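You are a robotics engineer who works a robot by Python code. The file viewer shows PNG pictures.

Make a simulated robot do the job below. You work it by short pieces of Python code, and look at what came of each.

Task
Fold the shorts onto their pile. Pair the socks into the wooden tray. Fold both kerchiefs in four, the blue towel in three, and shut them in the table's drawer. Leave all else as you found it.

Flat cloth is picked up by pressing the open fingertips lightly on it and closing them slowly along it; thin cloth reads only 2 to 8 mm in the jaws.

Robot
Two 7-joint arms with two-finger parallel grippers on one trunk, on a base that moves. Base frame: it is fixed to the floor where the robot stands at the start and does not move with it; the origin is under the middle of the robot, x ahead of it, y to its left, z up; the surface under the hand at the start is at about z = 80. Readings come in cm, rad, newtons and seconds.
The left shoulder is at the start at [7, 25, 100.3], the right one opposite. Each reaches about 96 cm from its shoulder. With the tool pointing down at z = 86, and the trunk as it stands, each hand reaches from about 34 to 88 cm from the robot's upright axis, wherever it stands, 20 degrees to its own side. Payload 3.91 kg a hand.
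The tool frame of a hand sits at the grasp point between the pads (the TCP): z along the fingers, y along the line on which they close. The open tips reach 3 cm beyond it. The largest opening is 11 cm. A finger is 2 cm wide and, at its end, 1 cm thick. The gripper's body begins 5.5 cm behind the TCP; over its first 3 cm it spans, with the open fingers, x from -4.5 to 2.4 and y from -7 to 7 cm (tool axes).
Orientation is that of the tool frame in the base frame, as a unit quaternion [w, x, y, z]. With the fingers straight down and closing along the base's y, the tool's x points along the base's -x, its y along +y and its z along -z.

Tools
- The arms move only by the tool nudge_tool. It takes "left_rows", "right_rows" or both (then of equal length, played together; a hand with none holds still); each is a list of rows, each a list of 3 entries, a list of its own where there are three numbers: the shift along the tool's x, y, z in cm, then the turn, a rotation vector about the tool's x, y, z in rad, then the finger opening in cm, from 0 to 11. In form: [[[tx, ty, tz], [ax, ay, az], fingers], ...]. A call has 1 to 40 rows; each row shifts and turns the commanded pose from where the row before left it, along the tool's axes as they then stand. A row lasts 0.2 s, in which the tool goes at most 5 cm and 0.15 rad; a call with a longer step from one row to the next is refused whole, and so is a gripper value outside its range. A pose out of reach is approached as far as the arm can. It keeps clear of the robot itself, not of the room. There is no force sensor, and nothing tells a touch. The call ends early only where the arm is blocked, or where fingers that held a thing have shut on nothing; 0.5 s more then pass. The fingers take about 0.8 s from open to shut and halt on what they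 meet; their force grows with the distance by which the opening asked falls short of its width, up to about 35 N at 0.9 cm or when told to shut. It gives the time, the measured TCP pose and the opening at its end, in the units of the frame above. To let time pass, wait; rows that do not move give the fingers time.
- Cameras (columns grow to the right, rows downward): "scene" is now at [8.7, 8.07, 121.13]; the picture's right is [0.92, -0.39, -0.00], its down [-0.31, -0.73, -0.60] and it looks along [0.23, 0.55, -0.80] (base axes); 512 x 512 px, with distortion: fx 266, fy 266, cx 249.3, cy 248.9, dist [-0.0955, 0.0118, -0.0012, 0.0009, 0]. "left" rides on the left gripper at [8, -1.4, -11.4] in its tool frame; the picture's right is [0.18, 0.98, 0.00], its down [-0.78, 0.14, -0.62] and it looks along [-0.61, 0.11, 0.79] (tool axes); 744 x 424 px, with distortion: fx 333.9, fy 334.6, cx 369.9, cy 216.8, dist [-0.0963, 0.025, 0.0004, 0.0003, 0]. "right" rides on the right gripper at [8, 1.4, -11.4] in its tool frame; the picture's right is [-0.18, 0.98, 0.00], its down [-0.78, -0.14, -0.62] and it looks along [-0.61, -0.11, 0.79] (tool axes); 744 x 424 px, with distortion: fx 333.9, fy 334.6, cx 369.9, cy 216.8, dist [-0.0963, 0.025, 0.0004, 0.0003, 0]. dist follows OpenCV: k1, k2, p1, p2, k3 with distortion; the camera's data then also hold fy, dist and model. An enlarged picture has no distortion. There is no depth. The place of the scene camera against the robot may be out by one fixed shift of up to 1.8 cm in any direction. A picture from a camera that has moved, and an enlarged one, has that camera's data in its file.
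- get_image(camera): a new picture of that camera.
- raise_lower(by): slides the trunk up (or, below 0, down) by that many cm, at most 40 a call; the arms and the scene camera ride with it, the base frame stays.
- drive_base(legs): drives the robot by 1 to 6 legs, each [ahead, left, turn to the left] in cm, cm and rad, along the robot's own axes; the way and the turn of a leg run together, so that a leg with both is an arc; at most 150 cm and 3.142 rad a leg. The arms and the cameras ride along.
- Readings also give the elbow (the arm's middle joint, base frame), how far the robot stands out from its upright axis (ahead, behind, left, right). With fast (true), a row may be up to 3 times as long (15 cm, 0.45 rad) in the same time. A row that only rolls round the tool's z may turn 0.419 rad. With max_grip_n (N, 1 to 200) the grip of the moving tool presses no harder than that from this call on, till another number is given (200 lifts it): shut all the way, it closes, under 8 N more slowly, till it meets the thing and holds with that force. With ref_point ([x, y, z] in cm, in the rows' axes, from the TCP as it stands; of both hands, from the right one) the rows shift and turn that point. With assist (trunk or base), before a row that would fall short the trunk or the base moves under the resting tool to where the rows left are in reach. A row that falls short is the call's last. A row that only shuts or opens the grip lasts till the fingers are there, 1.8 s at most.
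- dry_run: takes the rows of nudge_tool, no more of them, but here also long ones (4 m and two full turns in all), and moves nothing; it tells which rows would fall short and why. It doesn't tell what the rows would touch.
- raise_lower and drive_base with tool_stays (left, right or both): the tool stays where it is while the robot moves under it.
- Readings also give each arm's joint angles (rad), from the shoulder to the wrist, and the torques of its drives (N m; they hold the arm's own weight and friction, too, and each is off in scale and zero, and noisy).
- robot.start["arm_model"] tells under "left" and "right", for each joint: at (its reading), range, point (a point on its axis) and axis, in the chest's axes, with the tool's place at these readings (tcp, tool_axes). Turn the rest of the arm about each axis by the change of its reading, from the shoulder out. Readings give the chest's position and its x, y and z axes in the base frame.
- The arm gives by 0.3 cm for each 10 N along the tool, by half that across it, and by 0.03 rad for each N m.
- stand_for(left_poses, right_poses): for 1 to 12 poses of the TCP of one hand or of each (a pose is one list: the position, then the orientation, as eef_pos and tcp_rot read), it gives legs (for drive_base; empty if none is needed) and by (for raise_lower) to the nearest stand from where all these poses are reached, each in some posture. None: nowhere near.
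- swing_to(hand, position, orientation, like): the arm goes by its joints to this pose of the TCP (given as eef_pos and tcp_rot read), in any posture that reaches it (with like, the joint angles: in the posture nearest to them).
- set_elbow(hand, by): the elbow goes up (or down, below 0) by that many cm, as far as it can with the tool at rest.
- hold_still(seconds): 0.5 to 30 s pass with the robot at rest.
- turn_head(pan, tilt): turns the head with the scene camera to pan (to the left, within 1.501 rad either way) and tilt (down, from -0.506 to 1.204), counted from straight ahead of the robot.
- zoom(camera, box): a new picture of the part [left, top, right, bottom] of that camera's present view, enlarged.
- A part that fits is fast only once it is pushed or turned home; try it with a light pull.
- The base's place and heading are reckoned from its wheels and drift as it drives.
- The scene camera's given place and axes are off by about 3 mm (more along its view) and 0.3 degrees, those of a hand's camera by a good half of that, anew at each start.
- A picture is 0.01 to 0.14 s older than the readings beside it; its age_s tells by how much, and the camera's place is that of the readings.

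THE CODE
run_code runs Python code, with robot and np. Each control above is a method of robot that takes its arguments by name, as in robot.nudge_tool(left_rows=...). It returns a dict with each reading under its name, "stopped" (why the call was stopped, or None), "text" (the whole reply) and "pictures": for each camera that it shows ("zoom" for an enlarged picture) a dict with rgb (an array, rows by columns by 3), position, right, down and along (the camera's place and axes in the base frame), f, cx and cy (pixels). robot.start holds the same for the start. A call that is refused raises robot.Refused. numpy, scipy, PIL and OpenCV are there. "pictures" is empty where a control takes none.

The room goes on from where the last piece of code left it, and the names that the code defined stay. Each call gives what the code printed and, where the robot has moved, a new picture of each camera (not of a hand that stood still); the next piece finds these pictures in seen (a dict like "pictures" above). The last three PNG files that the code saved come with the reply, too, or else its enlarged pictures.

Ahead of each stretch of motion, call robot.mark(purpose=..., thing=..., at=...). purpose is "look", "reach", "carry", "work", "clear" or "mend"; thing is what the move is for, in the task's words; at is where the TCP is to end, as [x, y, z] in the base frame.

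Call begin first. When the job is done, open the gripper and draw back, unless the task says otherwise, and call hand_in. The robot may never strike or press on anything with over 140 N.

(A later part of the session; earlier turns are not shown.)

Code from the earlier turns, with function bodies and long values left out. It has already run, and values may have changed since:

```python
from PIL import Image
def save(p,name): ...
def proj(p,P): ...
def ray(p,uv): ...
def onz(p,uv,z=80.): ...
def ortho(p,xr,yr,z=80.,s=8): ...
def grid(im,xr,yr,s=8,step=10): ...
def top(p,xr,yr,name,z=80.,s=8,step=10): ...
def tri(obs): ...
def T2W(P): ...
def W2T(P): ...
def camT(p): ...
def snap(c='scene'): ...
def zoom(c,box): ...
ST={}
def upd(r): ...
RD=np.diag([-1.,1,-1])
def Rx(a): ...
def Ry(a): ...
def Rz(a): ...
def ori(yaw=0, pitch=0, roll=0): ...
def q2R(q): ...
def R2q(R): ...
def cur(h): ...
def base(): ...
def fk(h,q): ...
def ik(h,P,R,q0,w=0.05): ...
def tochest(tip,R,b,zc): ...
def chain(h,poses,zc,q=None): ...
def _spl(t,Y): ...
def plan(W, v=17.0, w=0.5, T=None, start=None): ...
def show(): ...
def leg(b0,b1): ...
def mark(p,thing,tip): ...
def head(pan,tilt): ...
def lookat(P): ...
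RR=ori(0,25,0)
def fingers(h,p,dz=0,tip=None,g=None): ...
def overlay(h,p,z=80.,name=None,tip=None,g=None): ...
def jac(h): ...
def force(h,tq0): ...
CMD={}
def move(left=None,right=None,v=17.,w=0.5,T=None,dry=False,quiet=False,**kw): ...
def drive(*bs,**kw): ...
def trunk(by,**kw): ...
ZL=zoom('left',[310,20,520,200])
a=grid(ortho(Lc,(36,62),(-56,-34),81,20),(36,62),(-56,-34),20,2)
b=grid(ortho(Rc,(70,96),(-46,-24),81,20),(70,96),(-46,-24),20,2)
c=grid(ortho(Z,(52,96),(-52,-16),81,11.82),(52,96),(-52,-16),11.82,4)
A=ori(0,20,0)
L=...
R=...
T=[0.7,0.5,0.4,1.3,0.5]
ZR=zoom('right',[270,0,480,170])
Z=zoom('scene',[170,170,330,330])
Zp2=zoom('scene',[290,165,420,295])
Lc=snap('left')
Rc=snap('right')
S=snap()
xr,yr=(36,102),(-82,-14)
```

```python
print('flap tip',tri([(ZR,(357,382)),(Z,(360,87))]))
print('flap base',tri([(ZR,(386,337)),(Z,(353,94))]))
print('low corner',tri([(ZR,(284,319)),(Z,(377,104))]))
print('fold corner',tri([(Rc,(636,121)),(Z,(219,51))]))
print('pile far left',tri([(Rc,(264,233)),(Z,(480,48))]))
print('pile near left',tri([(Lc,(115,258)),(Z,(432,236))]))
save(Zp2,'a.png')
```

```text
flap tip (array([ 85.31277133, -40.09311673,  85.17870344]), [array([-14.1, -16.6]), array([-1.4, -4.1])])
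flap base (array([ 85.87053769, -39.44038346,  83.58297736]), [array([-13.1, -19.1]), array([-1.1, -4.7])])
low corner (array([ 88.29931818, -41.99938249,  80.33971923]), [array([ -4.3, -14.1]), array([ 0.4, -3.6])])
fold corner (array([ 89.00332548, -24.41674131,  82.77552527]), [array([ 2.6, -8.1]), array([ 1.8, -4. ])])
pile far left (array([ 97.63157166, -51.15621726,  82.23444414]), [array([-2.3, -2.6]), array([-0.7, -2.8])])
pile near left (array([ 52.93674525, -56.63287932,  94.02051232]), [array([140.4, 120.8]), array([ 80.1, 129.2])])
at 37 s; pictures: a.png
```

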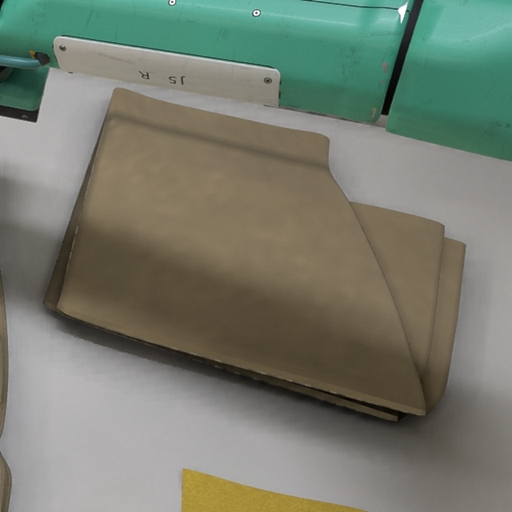

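```python
print('flap base',onz(ZR,[(386,337),(370,235)],81.0),'low corner',onz(ZR,[(284,319)],80.5))
for z in(82,83,84): print('tip',onz(ZR,[(357,382)],z),onz(Z,[(360,87)],z))
print('pile near right',tri([(Lc,(115,258)),(Zp2,(425,412))]))
print('pile far left',[onz(Rc,[(264,233)],z)[0].round(1) for z in (82,83)],[onz(Zp2,[(114,88)],z)[0].round(1) for z in (82,83)])
def oriS(side,p,yaw=0): # closing along u, camera outward; fingers lean forward by p
    return Rz(yaw)@Ry(-p)@Rz(-90 if side=='left' else 90)@RD
A=(10.6,-51.7,27.7);B=(10.6,-51.7,0)
chain('left',[((50,-40,88),ori(-45,10),A),((63,-24,80.5),oriS('left',0),A),((63,-24,112),oriS('left',25),A),((82,-52,112),oriS('left',30),B),((95,-52,110),oriS('left',35),B),((83,-52,97),oriS('left',45),B),((72,-52,84),oriS('left',55),B)],124.3)
chain('right',[((75,-42,88),ori(45,10),A),((63,-44,80.5),oriS('right',0),A),((63,-44,112),oriS('right',25),A),((82,-72,112),oriS('right',30),B),((94,-72,110),oriS('right',35),B),((82,-72,97),oriS('right',45),B),((71,-72,84),oriS('right',55),B)],124.3)
```

```text
flap base [[ 89.45997177 -39.39884092  81.        ]
 [ 85.99501409 -39.30436166  81.        ]] low corner [[ 88.66497138 -41.98133303  80.5       ]]
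tip [[ 89.87552783 -40.3324573   82.        ]] [[ 88.05005859 -39.988997    82.        ]]
tip [[ 88.62283664 -40.19847741  83.        ]] [[ 87.02571038 -40.10149479  83.        ]]
tip [[ 87.37014545 -40.06449753  84.        ]] [[ 86.00136217 -40.21399257  84.        ]]
pile near right (array([ 69.4208837 , -77.71879255,  81.9414501 ]), [array([2. , 0.5]), array([2.7, 1.9])])
pile far left [array([ 98.6, -51.4,  82. ]), array([ 96.7, -50.5,  83. ])] [array([ 97.6, -51.2,  82. ]), array([ 96.4, -51.1,  83. ])]
left [ 40.  -8. -33.] err 0.00 [ 1.36  0.2  -1.78  1.97  1.19 -1.27  0.56] elb [45. 31. -8.] wr [ 39.  -5. -15.]
left [ 59.  -0. -41.] err 0.00 [ 1.33  0.22 -1.82  1.38  1.39 -1.24 -0.83] elb [45. 32. -9.] wr [ 59.  -0. -22.]
left [ 58.   0. -10.] err 0.00 [ 1.72  0.44 -1.55  1.86  1.37 -1.36 -0.6 ] elb [43. 40.  6.] wr [51.  4.  8.]
left [ 69.  -1. -10.] err 0.00 [ 1.72  0.26 -1.61  1.49  1.22 -1.41 -0.31] elb [45. 33.  6.] wr [60. -1.  7.]
left [ 82.  -1. -12.] err 0.00 [ 1.66  0.1  -1.64  0.99  1.18 -1.2  -0.58] elb [47. 27.  4.] wr [71. -1.  4.]
left [ 70.  -1. -25.] err 0.00 [ 1.46  0.27 -1.74  1.58  0.66 -1.26 -0.03] elb [45. 34. -4.] wr [ 56.  -1. -12.]
left [ 58.  -1. -39.] err 0.00 [ 1.21  0.27 -1.93  1.75  0.15 -1.42  0.32] elb [ 43.  34. -14.] wr [ 43.  -1. -28.]
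right [ 61. -22. -33.] err 0.00 [ 1.28  0.79 -1.56  1.74 -1.92  1.28 -2.45] elb [ 35. -52.  -9.] wr [ 57. -23. -15.]
right [ 49. -18. -41.] err 0.00 [ 1.31  0.73 -1.84  1.89 -1.91  1.22 -2.98] elb [ 37. -50.  -9.] wr [ 49. -18. -22.]
right [ 48. -18. -10.] err 0.00 [ 1.84  0.74 -1.63  2.24 -1.74  1.72 -2.76] elb [ 37. -51.   8.] wr [ 41. -14.   8.]
right [ 69. -21. -10.] err 5.56 [ 2.33  0.45 -2.55  1.87 -1.97  0.69 -2.98] elb [ 34. -42.  24.] wr [ 55. -19.   3.]
right [ 81. -21. -12.] err 6.20 [ 2.13  0.36 -2.55  1.52 -2.08  0.54 -2.98] elb [ 40. -38.  19.] wr [ 65. -20.  -1.]
right [ 69. -21. -25.] err 0.00 [ 2.    0.49 -2.52  1.83 -2.46  0.72 -2.78] elb [ 40. -43.  14.] wr [ 55. -21. -12.]
right [ 57. -21. -39.] err 3.21 [ 1.7   0.45 -2.55  1.99 -2.84  1.15 -2.42] elb [ 43. -41.   3.] wr [ 44. -18. -26.]
at 37 s; pictures: none, as the robot has not moved
```

```python
mark('work','shorts',(86.8,-39.3,81))
def oriS(p,yaw=0): return Rz(yaw)@Ry(-p)@Rz(-90)@RD
R=[((86.8,-37.3,85.2),RR,0.4),((86.8,-37.5,80.9),RR,0.4),((86.8,-37.5,80.9),RR,0.4),((86.8,-39.2,80.85),RR,3.8),((86.8,-39.2,80.85),RR,3.8),((85,-39.6,86),RR,4.5)]
L0_=CMD['left'][0]
L=[((45,-49,87),ori(-8,18),2),((50,-41,88.5),ori(-30,12),4),((52,-38,88.5),ori(-38,10),4.5),((58,-29,88.5),ori(-66,4),6),((59.5,-27,88.3),ori(-74,2),6),((62,-24.5,88),oriS(0),6)]
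T=[0.5,0.8,0.3,1.1,0.3,0.7]
if move(L,R,dry=True,T=T): move(L,R,T=T)
```

```text
dry 19 every row is in reach
left err [-0.03  0.1   0.02] rot err 0.3; right err [-0.04  0.02  0.04] rot err 0.2; rows 19
left tip [ 61.97 -24.4   88.02] dir [-0.  0. -1.] y [ 1.  0. -0.] open 6.02 q [1.53, 0.26, -1.88, 1.55, 1.53, -1.25, -0.76] tq [27.2, 0.1, 10.5, 0.5] elb [ 36.  -0. 122.]
right tip [ 84.96 -39.58  86.04] dir [ 0.42 -0.   -0.91] y [-0.  1. -0.] open 4.51 q [1.25, 0.63, -1.56, 1.52, -2.27, 1.33, -1.64] tq [24.7, 0.6, 10.5, 0.9] elb [ 67. -75. 114.]
base [ 10.6 -51.7  27.7] chest z 124.18 t 41.1 stopped None
at 41 s; pictures: scene, right, left
```

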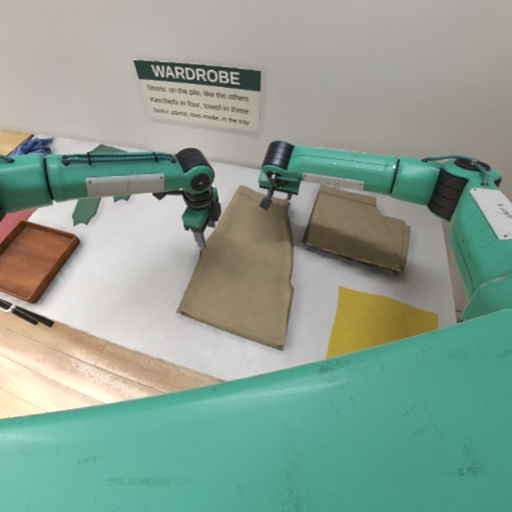

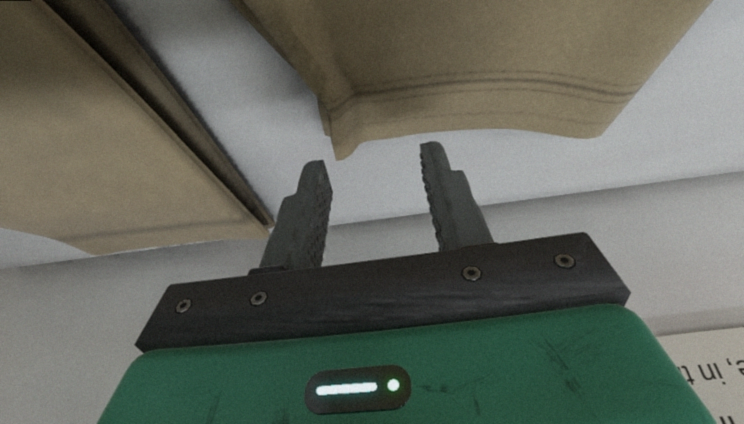

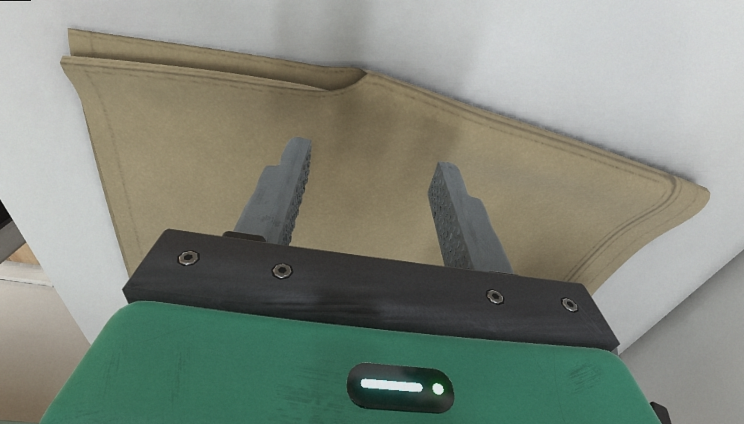

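```python
Z=zoom('scene',[150,170,340,360]);Lc=snap('left')
xr,yr=(36,96),(-58,-14)
Image.fromarray(np.hstack([grid(ortho(c,xr,yr,z,13),xr,yr,13,5) for c,z in((Lc,81),(Z,81))])).save('t0.png')
```

```text
at 41 s; pictures: t0.png
```

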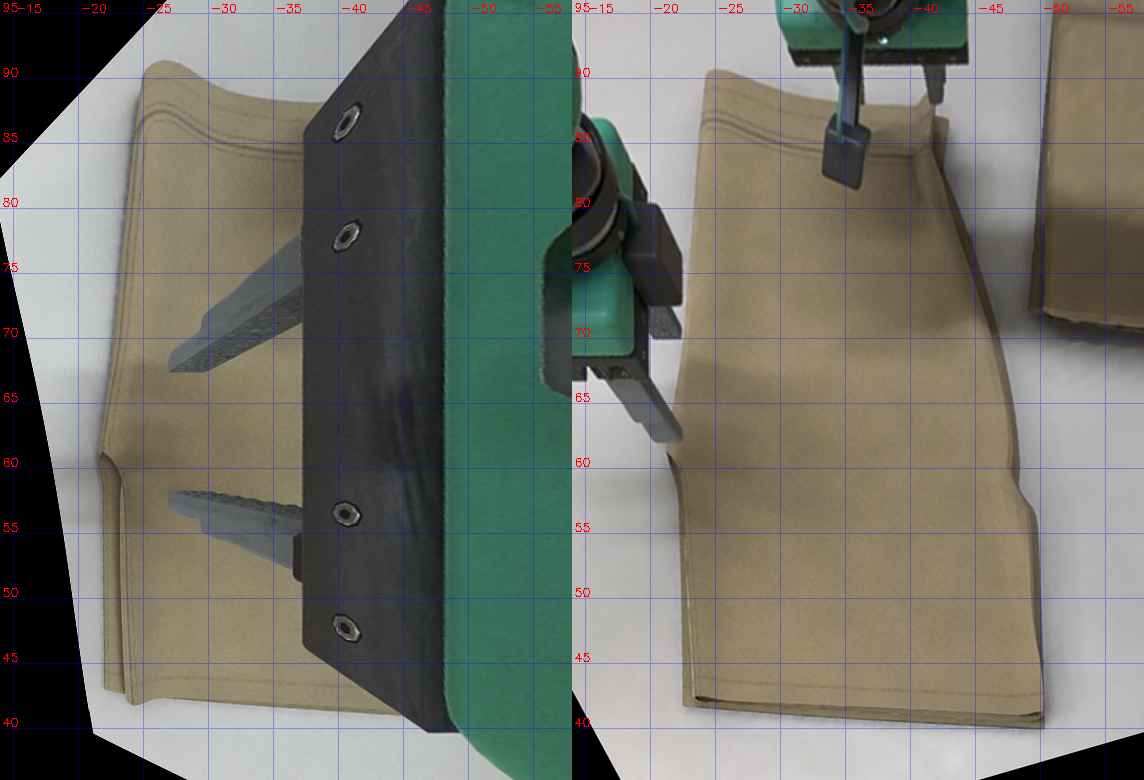

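```python
G=oriS(0,-4.5)
mark('reach','shorts',(63.1,-44.7,80.5))
L=[((63.5,-24.6,87),oriS(0,-2),6.6),((64.6,-25,83.5),G,7)]
R=[((72,-43.5,87.5),ori(-55,10),6.5),((63.1,-44.7,83.5),G,7)]
if move(L,R,dry=True,w=0.62):
    move(L,R,w=0.62,quiet=True)
    q0={h:np.array(ST[h+'_joint torques']) for h in('left','right')}
    move([((64.6,-25,80.35),G,7)],[((63.1,-44.7,80.5),G,7)],T=[0.8])
    print([force(h,q0[h]) for h in q0])
```

```text
dry 16 every row is in reach
left err [-0.05 -0.04  0.22] rot err 0.2; right err [-0.1   0.04  0.16] rot err 0.2; rows 4
left tip [ 64.55 -25.04  80.57] dir [ 0. -0. -1.] y [ 1.   -0.08  0.  ] open 6.93 q [1.4, 0.18, -1.91, 1.35, 1.48, -1.17, -0.91] tq [24.9, 0.7, 7.3, 0.4] elb [ 38.  -4. 117.]
right tip [ 63.   -44.66  80.66] dir [ 0.  0. -1.] y [ 1.   -0.08  0.  ] open 7.03 q [0.86, 0.73, -1.27, 1.91, -2.13, 1.55, 0.1] tq [16.4, 4.9, 8.8, 4.0] elb [ 62. -82. 104.]
base [ 10.6 -51.7  27.7] chest z 124.33 t 46.0 stopped None
[7.0727321327089925, 3.2215104740693756]
at 46 s; pictures: scene, right, left
```

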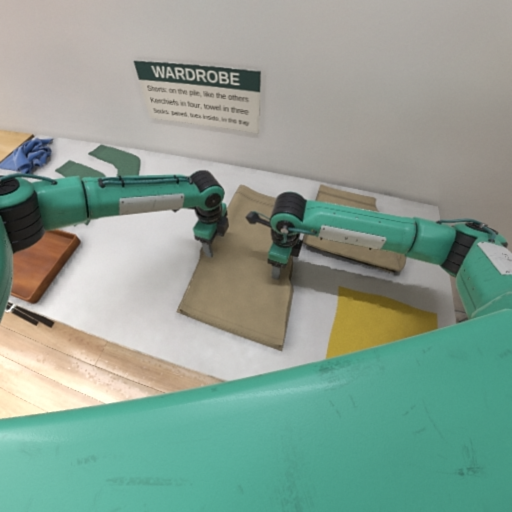

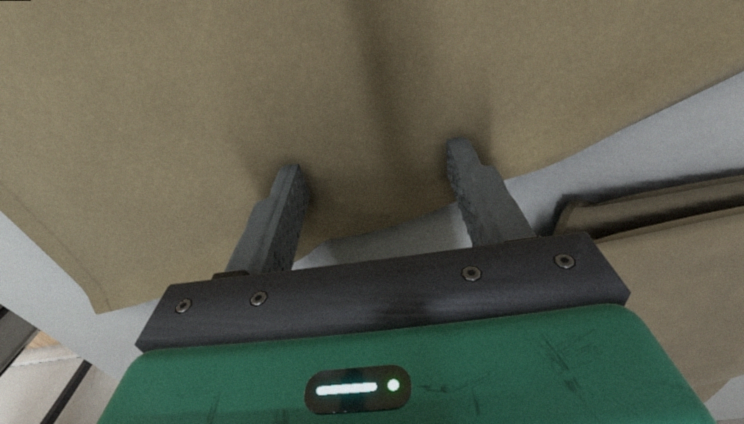

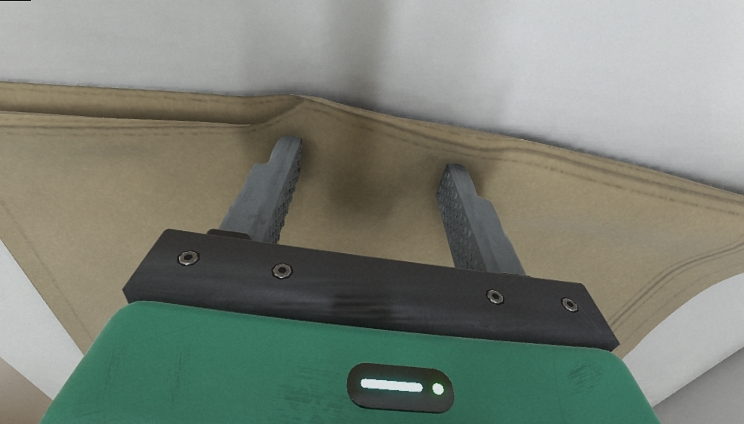

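```python
move([((64.6,-25,80.33),G,6.9),(None,G,0),(None,G,0)],[((63.1,-44.7,80.38),G,6.9),(None,G,0),(None,G,0)],T=[0.2,2.0,0.4])
print([force(h,q0[h]) for h in q0])
```

```text
left err [-0.04 -0.1   0.23] rot err 0.4; right err [-0.08  0.11  0.27] rot err 0.4; rows 13
left tip [ 64.56 -25.1   80.56] dir [ 0.01 -0.   -1.  ] y [ 1.   -0.08  0.01] open 0.98 q [1.4, 0.18, -1.91, 1.36, 1.48, -1.17, -0.91] tq [25.5, 2.2, 7.0, 0.3] elb [ 38.  -4. 117.]
right tip [ 63.02 -44.59  80.65] dir [-0.    0.01 -1.  ] y [ 1.   -0.08 -0.  ] open 0.77 q [0.86, 0.73, -1.27, 1.91, -2.12, 1.55, 0.1] tq [15.2, 5.4, 8.1, 2.6] elb [ 62. -82. 104.]
base [ 10.6 -51.7  27.7] chest z 124.31 t 54.9 stopped None
[6.697896718914974, 6.460293844947748]
at 55 s; pictures: scene, right, left
```

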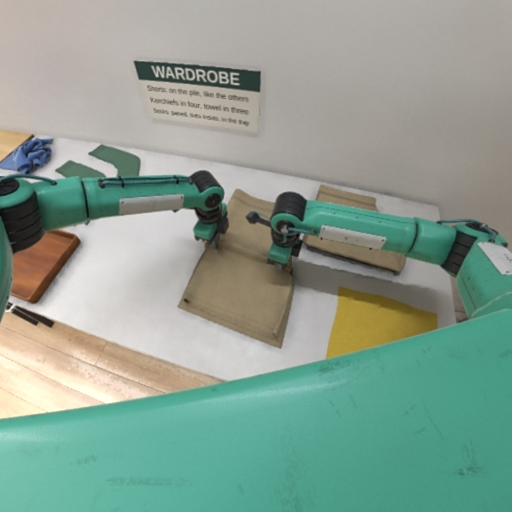

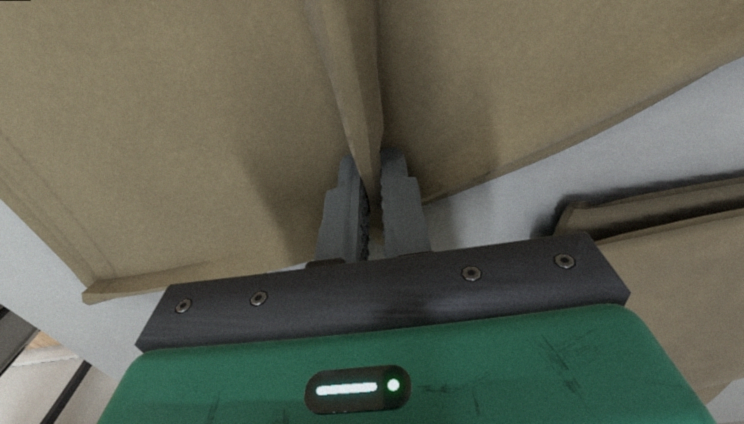

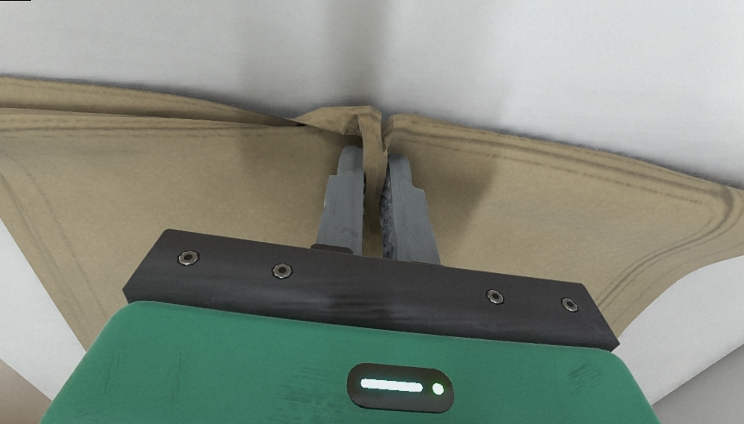

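```python
Z=zoom('scene',[150,170,340,360]);ZL=zoom('left',[240,60,500,210]);ZR=zoom('right',[60,120,520,380])
xr,yr=(36,96),(-58,-14)
top(Z,xr,yr,'t0.png',81,13,5);save(ZL,'a.png');save(ZR,'b.png')
```

```text
at 55 s; pictures: t0.png, a.png, b.png
```

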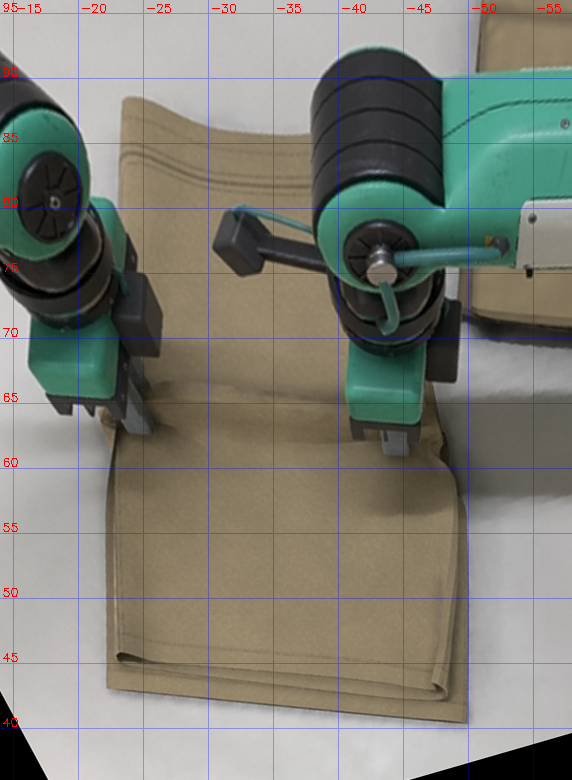

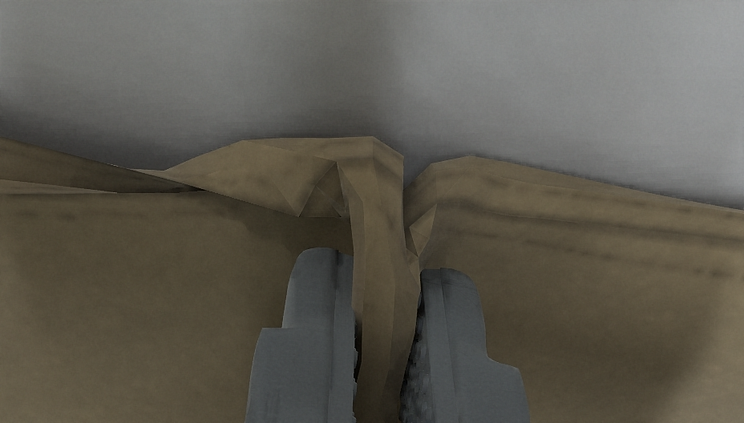

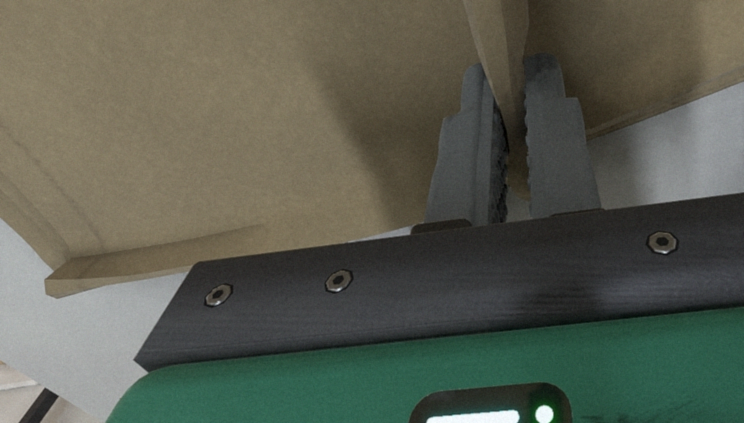

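```python
mark('mend','shorts',(63,-46,82.5))
G2=Rx(15)@oriS(0,0)
R=[((63.2,-44,81.3),G,0),((63.3,-41.9,81.2),G,0),((63.3,-41.9,81.4),G,3),((63.2,-43,82.6),G,6.5),((63.1,-46,83.0),G2,7)]
T=[0.4,0.7,0.6,0.5,0.7]
if move(None,R,dry=True,T=T): move(None,R,T=T)
Z=zoom('scene',[230,220,330,320]);Rc=snap('right')
xr,yr=(50,76),(-56,-34)
Image.fromarray(np.hstack([grid(ortho(c,xr,yr,z,22),xr,yr,22,2) for c,z in((Rc,80.4),(Z,80.4))])).save('t0.png')
```

```text
dry 15 every row is in reach
right err [-0.03  0.09  0.01] rot err 0.4; rows 15
left tip [ 64.58 -25.05  80.56] dir [ 0.  0. -1.] y [ 1.   -0.08  0.  ] open 0.94 q [1.4, 0.18, -1.91, 1.36, 1.47, -1.17, -0.91] tq [25.1, 1.3, 7.2, 0.5] elb [ 38.  -3. 117.]
right tip [ 63.07 -45.91  83.01] dir [-0.    0.26 -0.97] y [ 1.   -0.01 -0.  ] open 7.0 q [0.78, 0.9, -1.18, 2.04, -2.09, 1.29, -0.03] tq [15.7, 6.4, 9.0, 4.1] elb [ 60. -89. 106.]
base [ 10.6 -51.7  27.7] chest z 124.31 t 63.7 stopped None
at 64 s; pictures: scene, right, t0.png
```

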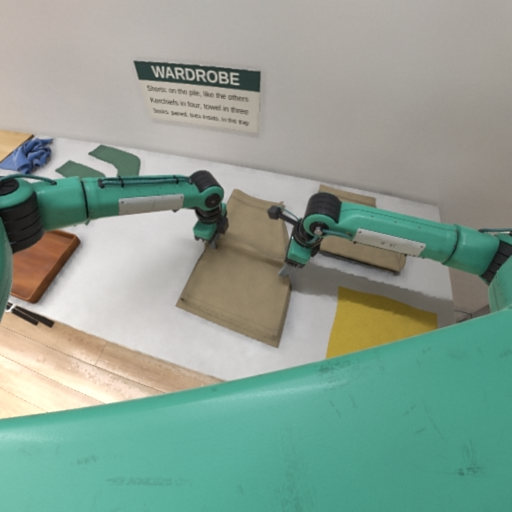

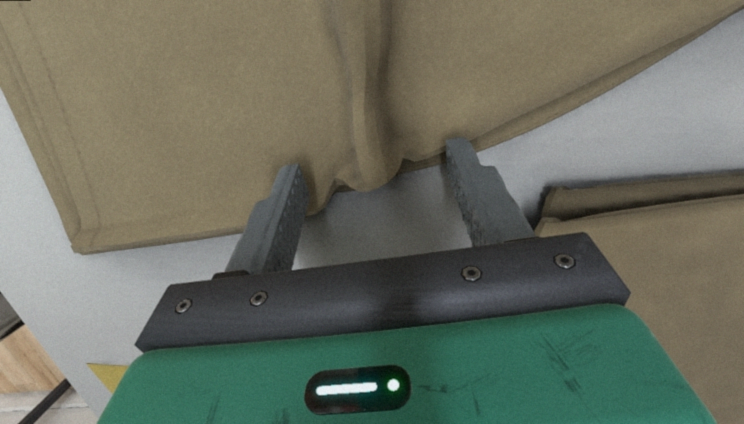

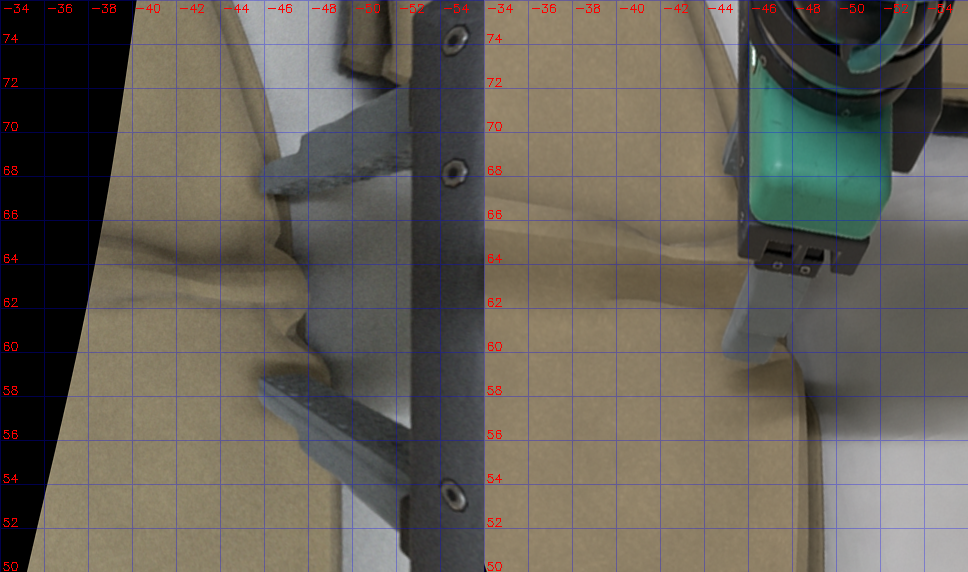

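```python
ZR=zoom('right',[200,100,540,290]);save(ZR,'a.png')
Z=zoom('scene',[262,245,322,305]);save(Z,'b.png')
xr,yr=(52,74),(-52,-42)
Image.fromarray(np.hstack([grid(ortho(c,xr,yr,z,40),xr,yr,40,1) for c,z in((ZR,80.2),(Z,80.2))])).save('t0.png')
```

```text
at 64 s; pictures: a.png, b.png, t0.png
```

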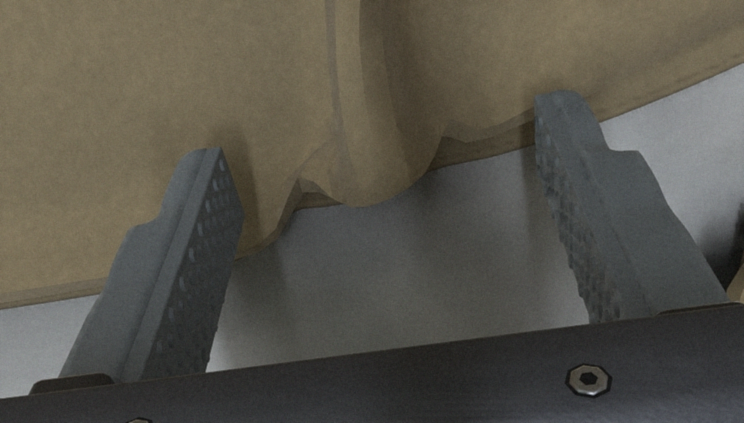

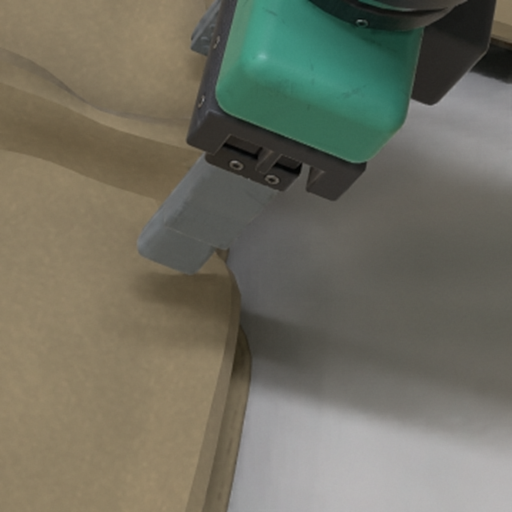

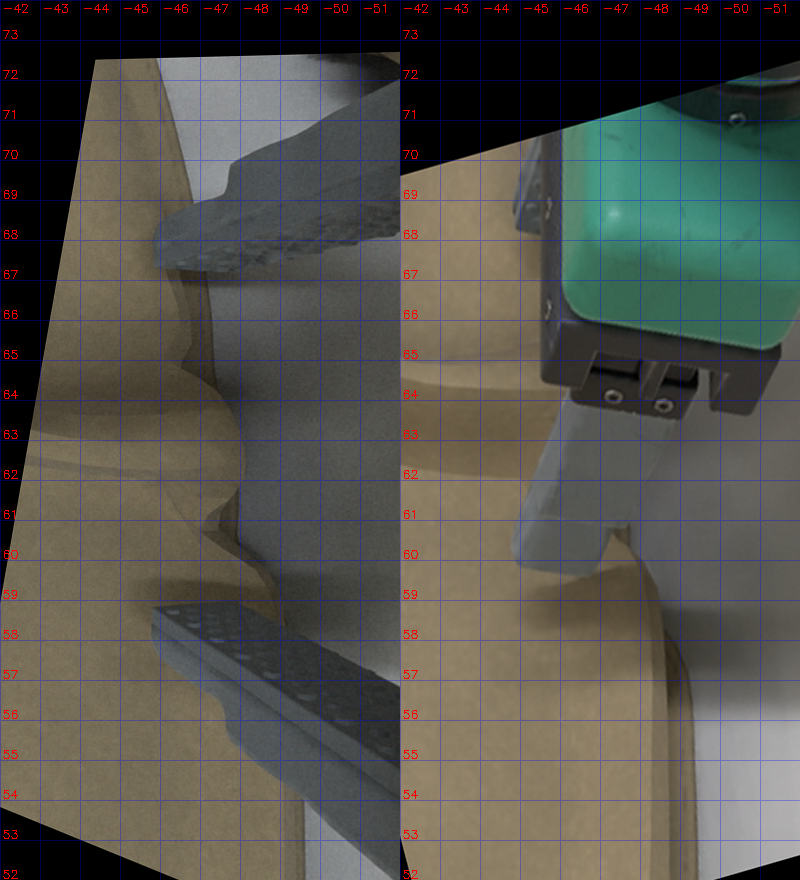

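```python
G3=Rz(7.5)@Rx(28)@oriS(0,0)
tp=np.array([63.95,-46.15,80.45])
tq=np.array(ST['right_joint torques'])
mark('mend','shorts',tp)
R=[(tp+[0,-0.3,2.0],G3,5.5),(tp,G3,5.5)]
if move(None,R,dry=True,T=[0.6,0.7]): move(None,R,T=[0.6,0.7])
print(force('right',tq))
ZR=zoom('right',[230,90,520,260]);overlay('right',ZR,80.7,'a.png');
```

```text
dry 7 every row is in reach
right err [-0.05  0.06  0.32] rot err 0.4; rows 7
left tip [ 64.56 -25.07  80.59] dir [ 0.01 -0.   -1.  ] y [ 1.   -0.08  0.01] open 0.94 q [1.4, 0.18, -1.91, 1.36, 1.47, -1.17, -0.91] tq [24.8, 0.7, 7.1, 0.5] elb [ 38.  -3. 117.]
right tip [ 63.9  -46.09  80.77] dir [-0.06  0.47 -0.88] y [ 0.99  0.13 -0.  ] open 5.53 q [0.67, 0.99, -1.14, 1.98, -1.97, 0.96, -0.35] tq [11.9, 9.2, 7.7, 2.1] elb [ 57. -92. 106.]
base [ 10.6 -51.7  27.7] chest z 124.33 t 65.4 stopped None
6.911433515238801
at 66 s; pictures: scene, right, a.png
```

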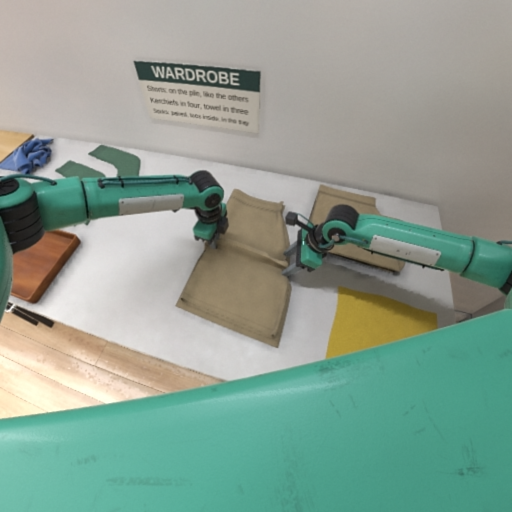

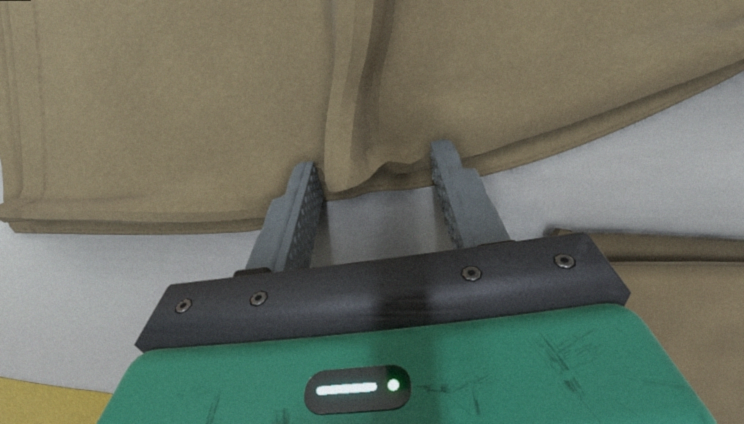

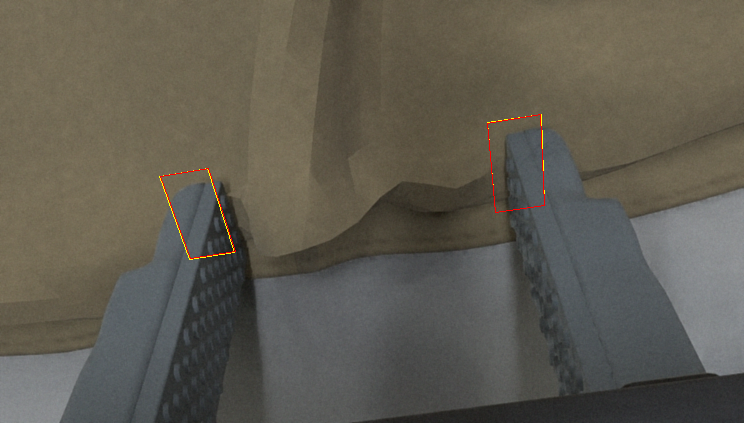

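```python
move(None,[(tp+[0,0,-0.05],G3,0),(None,G3,0)],T=[1.8,0.4])
print(force('right',tq))
ZR=zoom('right',[230,90,520,260]);save(ZR,'a.png')
Z=zoom('scene',[150,170,340,360]);top(Z,(36,96),(-58,-14),'t0.png',81,13,5);
```

```text
right err [-0.04  0.13  0.36] rot err 0.4; rows 11
left tip [ 64.56 -25.06  80.58] dir [ 0.01 -0.   -1.  ] y [ 1.   -0.08  0.01] open 0.94 q [1.4, 0.18, -1.91, 1.36, 1.48, -1.17, -0.91] tq [25.0, 1.2, 7.1, 0.5] elb [ 38.  -3. 117.]
right tip [ 63.91 -46.02  80.76] dir [-0.06  0.47 -0.88] y [ 0.99  0.13 -0.  ] open 0.56 q [0.67, 0.99, -1.14, 1.98, -1.97, 0.96, -0.36] tq [11.2, 9.3, 6.8, 3.1] elb [ 57. -92. 106.]
base [ 10.6 -51.7  27.7] chest z 124.32 t 69.1 stopped None
7.995010028265048
at 69 s; pictures: scene, right, a.png, t0.png
```

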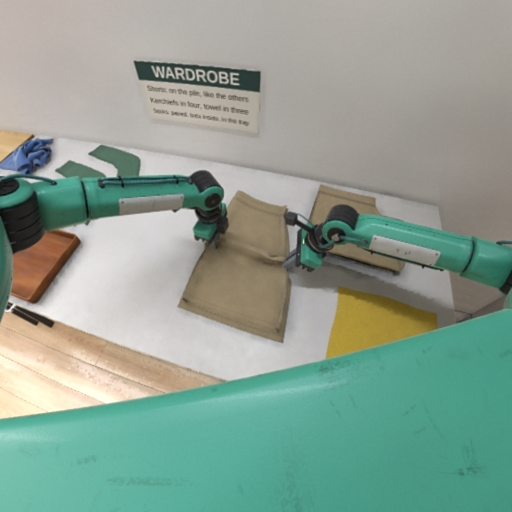

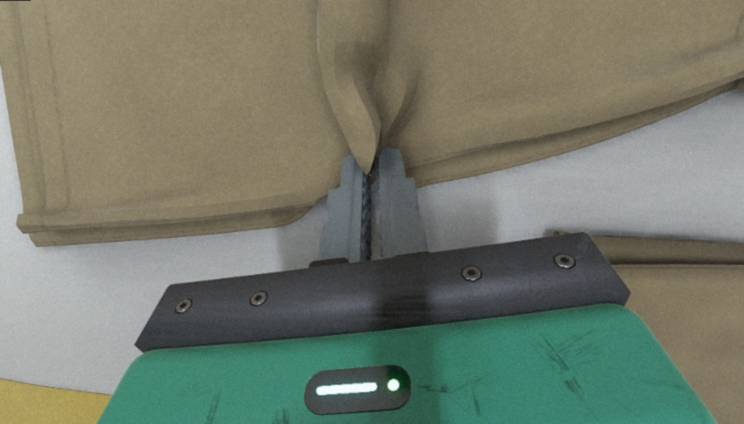

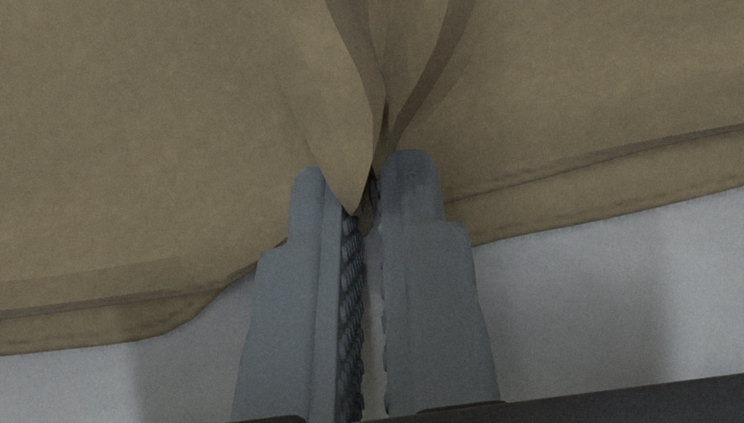

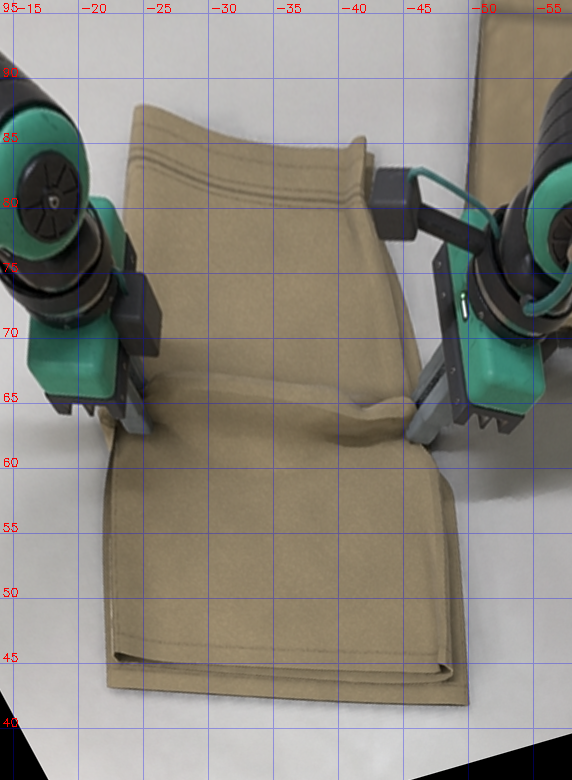

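```python
mark('carry','shorts',(64,-46,112))
GR=lambda p,yaw=-4.5: Rz(yaw)@Ry(-p)@Rx(22)@oriS(0,0)
GL=lambda p,yaw=-4.5: oriS(p,yaw)
L=[((64.8,-24.9,84),GL(0),0),((65,-24.9,91),GL(4),0)]
R=[((63.8,-46.3,84.2),G3,0),((63.4,-46.4,91),GR(4,0),0)]
if move(L,R,dry=True,v=9): move(L,R,v=9)
```

```text
dry 7 every row is in reach
left err [-0.1   0.04 -0.03] rot err 0.2; right err [-0.1   0.07  0.1 ] rot err 0.2; rows 7
left tip [ 64.9  -24.86  90.97] dir [ 0.07 -0.01 -1.  ] y [ 0.99 -0.08  0.07] open 0.77 q [1.57, 0.25, -1.85, 1.52, 1.53, -1.23, -0.85] tq [29.0, 1.0, 10.7, -0.1] elb [ 37.  -1. 124.]
right tip [ 63.3  -46.33  91.1 ] dir [ 0.06  0.37 -0.93] y [ 1.   -0.    0.07] open 0.53 q [0.83, 1.01, -1.09, 2.2, -2.04, 1.26, -0.01] tq [14.6, 6.9, 10.0, 3.1] elb [ 60. -92. 110.]
base [ 10.6 -51.7  27.7] chest z 124.33 t 71.6 stopped None
at 72 s; pictures: scene, right, left
```

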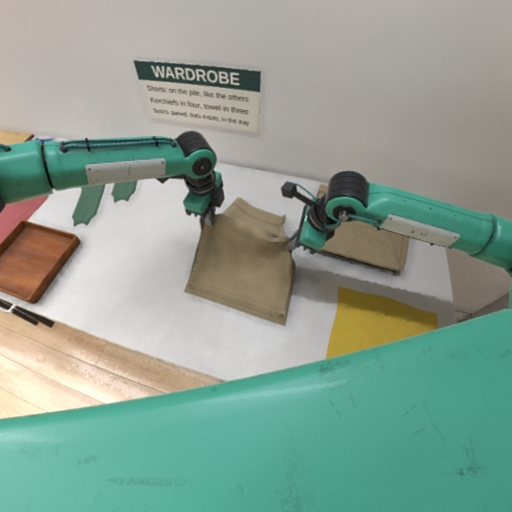

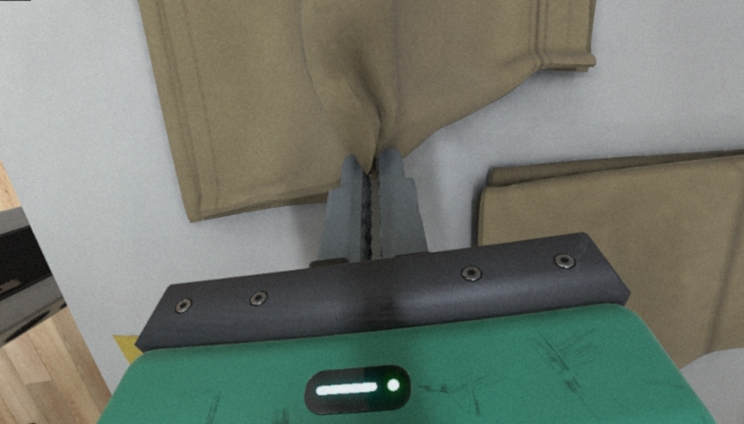

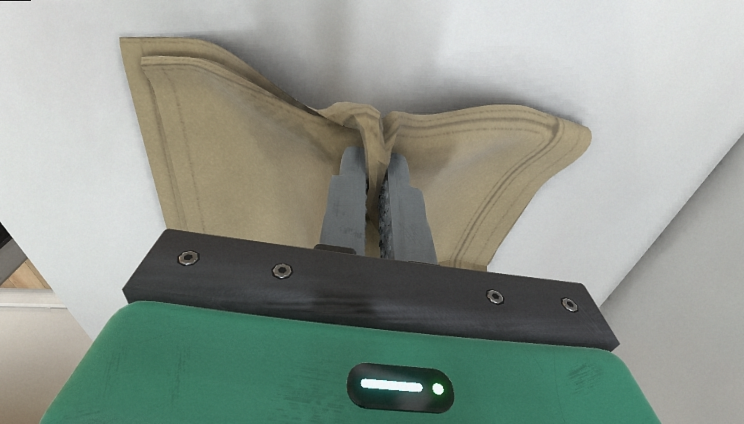

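```python
L=[((68,-26,109.5),GL(18,0),0)]
R=[((68,-47.6,109.5),GR(18,4),0)]
if move(L,R,dry=True,v=11):
    move(L,R,v=11)
```

```text
dry 9 every row is in reach
left err [-0.05 -0.04 -0.01] rot err 0.3; right err [-0.1   0.09  0.03] rot err 0.2; rows 9
left tip [ 67.95 -26.04 109.49] dir [ 0.31  0.   -0.95] y [0.95 0.   0.31] open 0.77 q [1.8, 0.3, -1.69, 1.64, 1.54, -1.3, -0.68] tq [27.5, 1.5, 11.2, -1.9] elb [ 34.  -0. 133.]
right tip [ 67.9  -47.51 109.53] dir [ 0.26  0.39 -0.88] y [0.95 0.07 0.31] open 0.53 q [1.14, 1.04, -0.91, 2.27, -1.85, 1.52, -0.1] tq [16.4, 5.1, 9.4, 0.1] elb [ 62. -91. 116.]
base [ 10.6 -51.7  27.7] chest z 124.19 t 74.2 stopped None
at 74 s; pictures: scene, right, left
```

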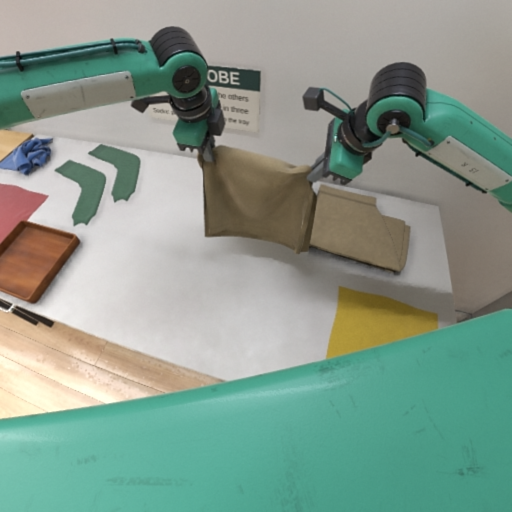

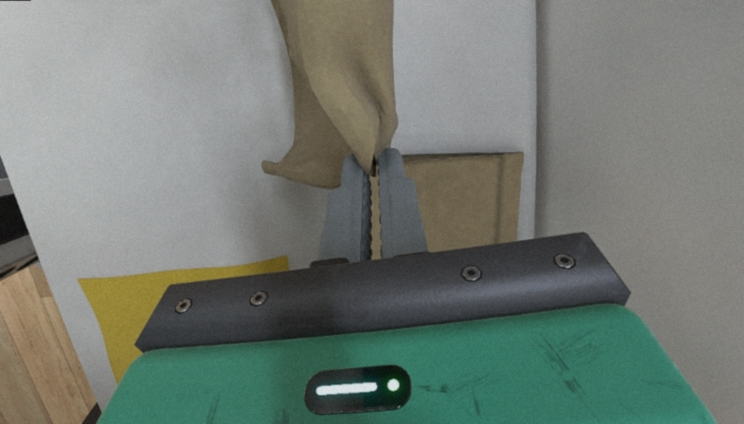

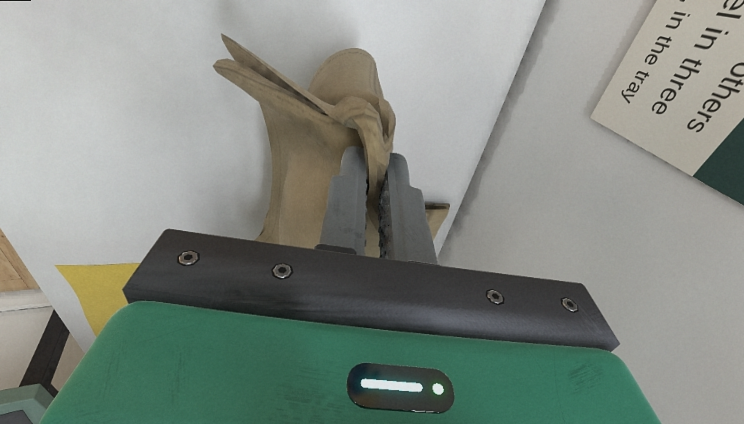

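```python
b=base(); mark('carry','shorts',(64,-72,109.5))
PileRef=Zp2
drive((b[0],b[1],2))
S=snap();Lc=snap('left');Rc=snap('right')
xr,yr=(55,105),(-90,-40)
Image.fromarray(np.hstack([grid(ortho(c,xr,yr,82,10),xr,yr,10,5) for c in(Lc,Rc,S)])).save('t0.png')
```

```text
left tip [ 73.48 -53.06 109.4 ] dir [ 0.28 -0.13 -0.95] y [ 0.86 -0.41  0.31] open 0.73 q [1.8, 0.3, -1.69, 1.64, 1.54, -1.3, -0.69] tq [27.8, 1.0, 11.6, -2.0] elb [ 54. -15. 133.]
right tip [ 64.16 -72.4  109.54] dir [ 0.4   0.24 -0.88] y [ 0.89 -0.35  0.3 ] open 0.53 q [1.15, 1.04, -0.92, 2.27, -1.85, 1.52, -0.1] tq [15.8, 5.1, 11.1, -0.6] elb [  40. -109.  116.]
base [ 11.1 -51.9   2.1] chest z 124.18 t 76.7 stopped None
at 78 s; pictures: scene, right, left, t0.png
```

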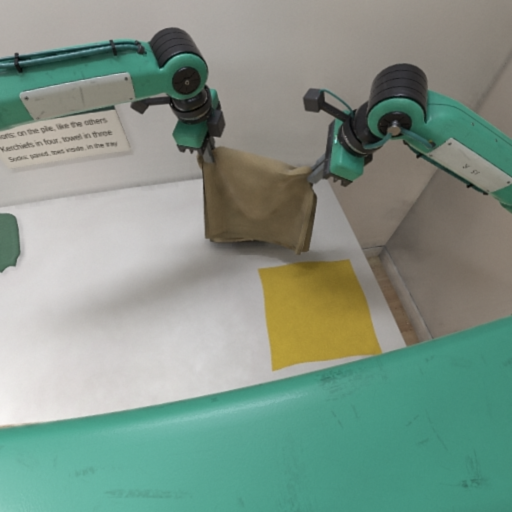

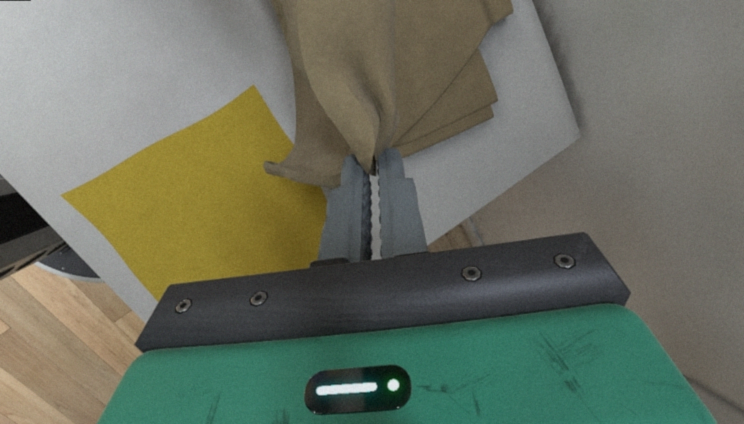

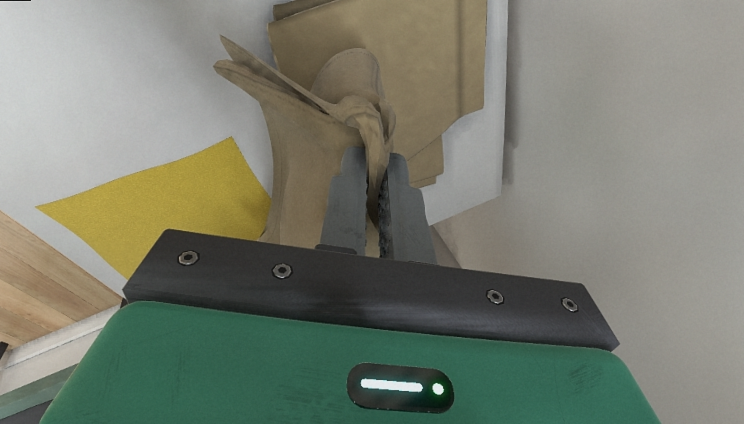

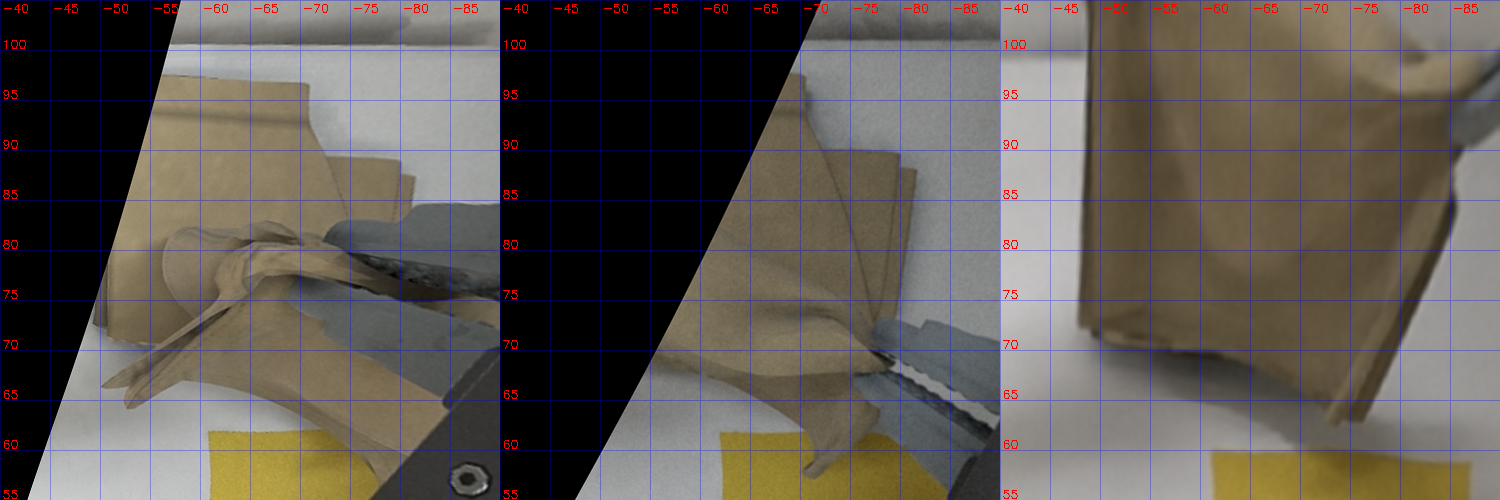

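```python
mark('carry','shorts',(94,-76,109))
L=[((95,-55.0,109),GL(52,-3),0)]
R=[((93.8,-76.5,109),GR(52,1),0)]
if move(L,R,dry=True,v=11):
    move(L,R,v=11)
```

```text
dry 14 every row is in reach
left err [ 0.01 -0.    0.02] rot err 0.2; right err [-0.03 -0.06  0.01] rot err 0.2; rows 14
left tip [ 95.01 -55.   109.02] dir [ 0.79 -0.04 -0.61] y [ 0.61 -0.03  0.79] open 0.73 q [1.7, 0.08, -1.82, 1.19, 0.88, -1.0, -0.24] tq [32.1, 2.4, 10.0, -1.8] elb [ 57. -24. 129.]
right tip [ 93.77 -76.56 109.01] dir [ 0.72  0.38 -0.57] y [0.62 0.01 0.79] open 0.53 q [1.13, 0.81, -0.94, 1.5, -2.01, 0.87, -1.16] tq [23.9, 6.2, 12.3, 3.1] elb [  46. -103.  113.]
base [ 11.1 -51.9   2.1] chest z 124.16 t 82.4 stopped None
at 83 s; pictures: scene, right, left
```

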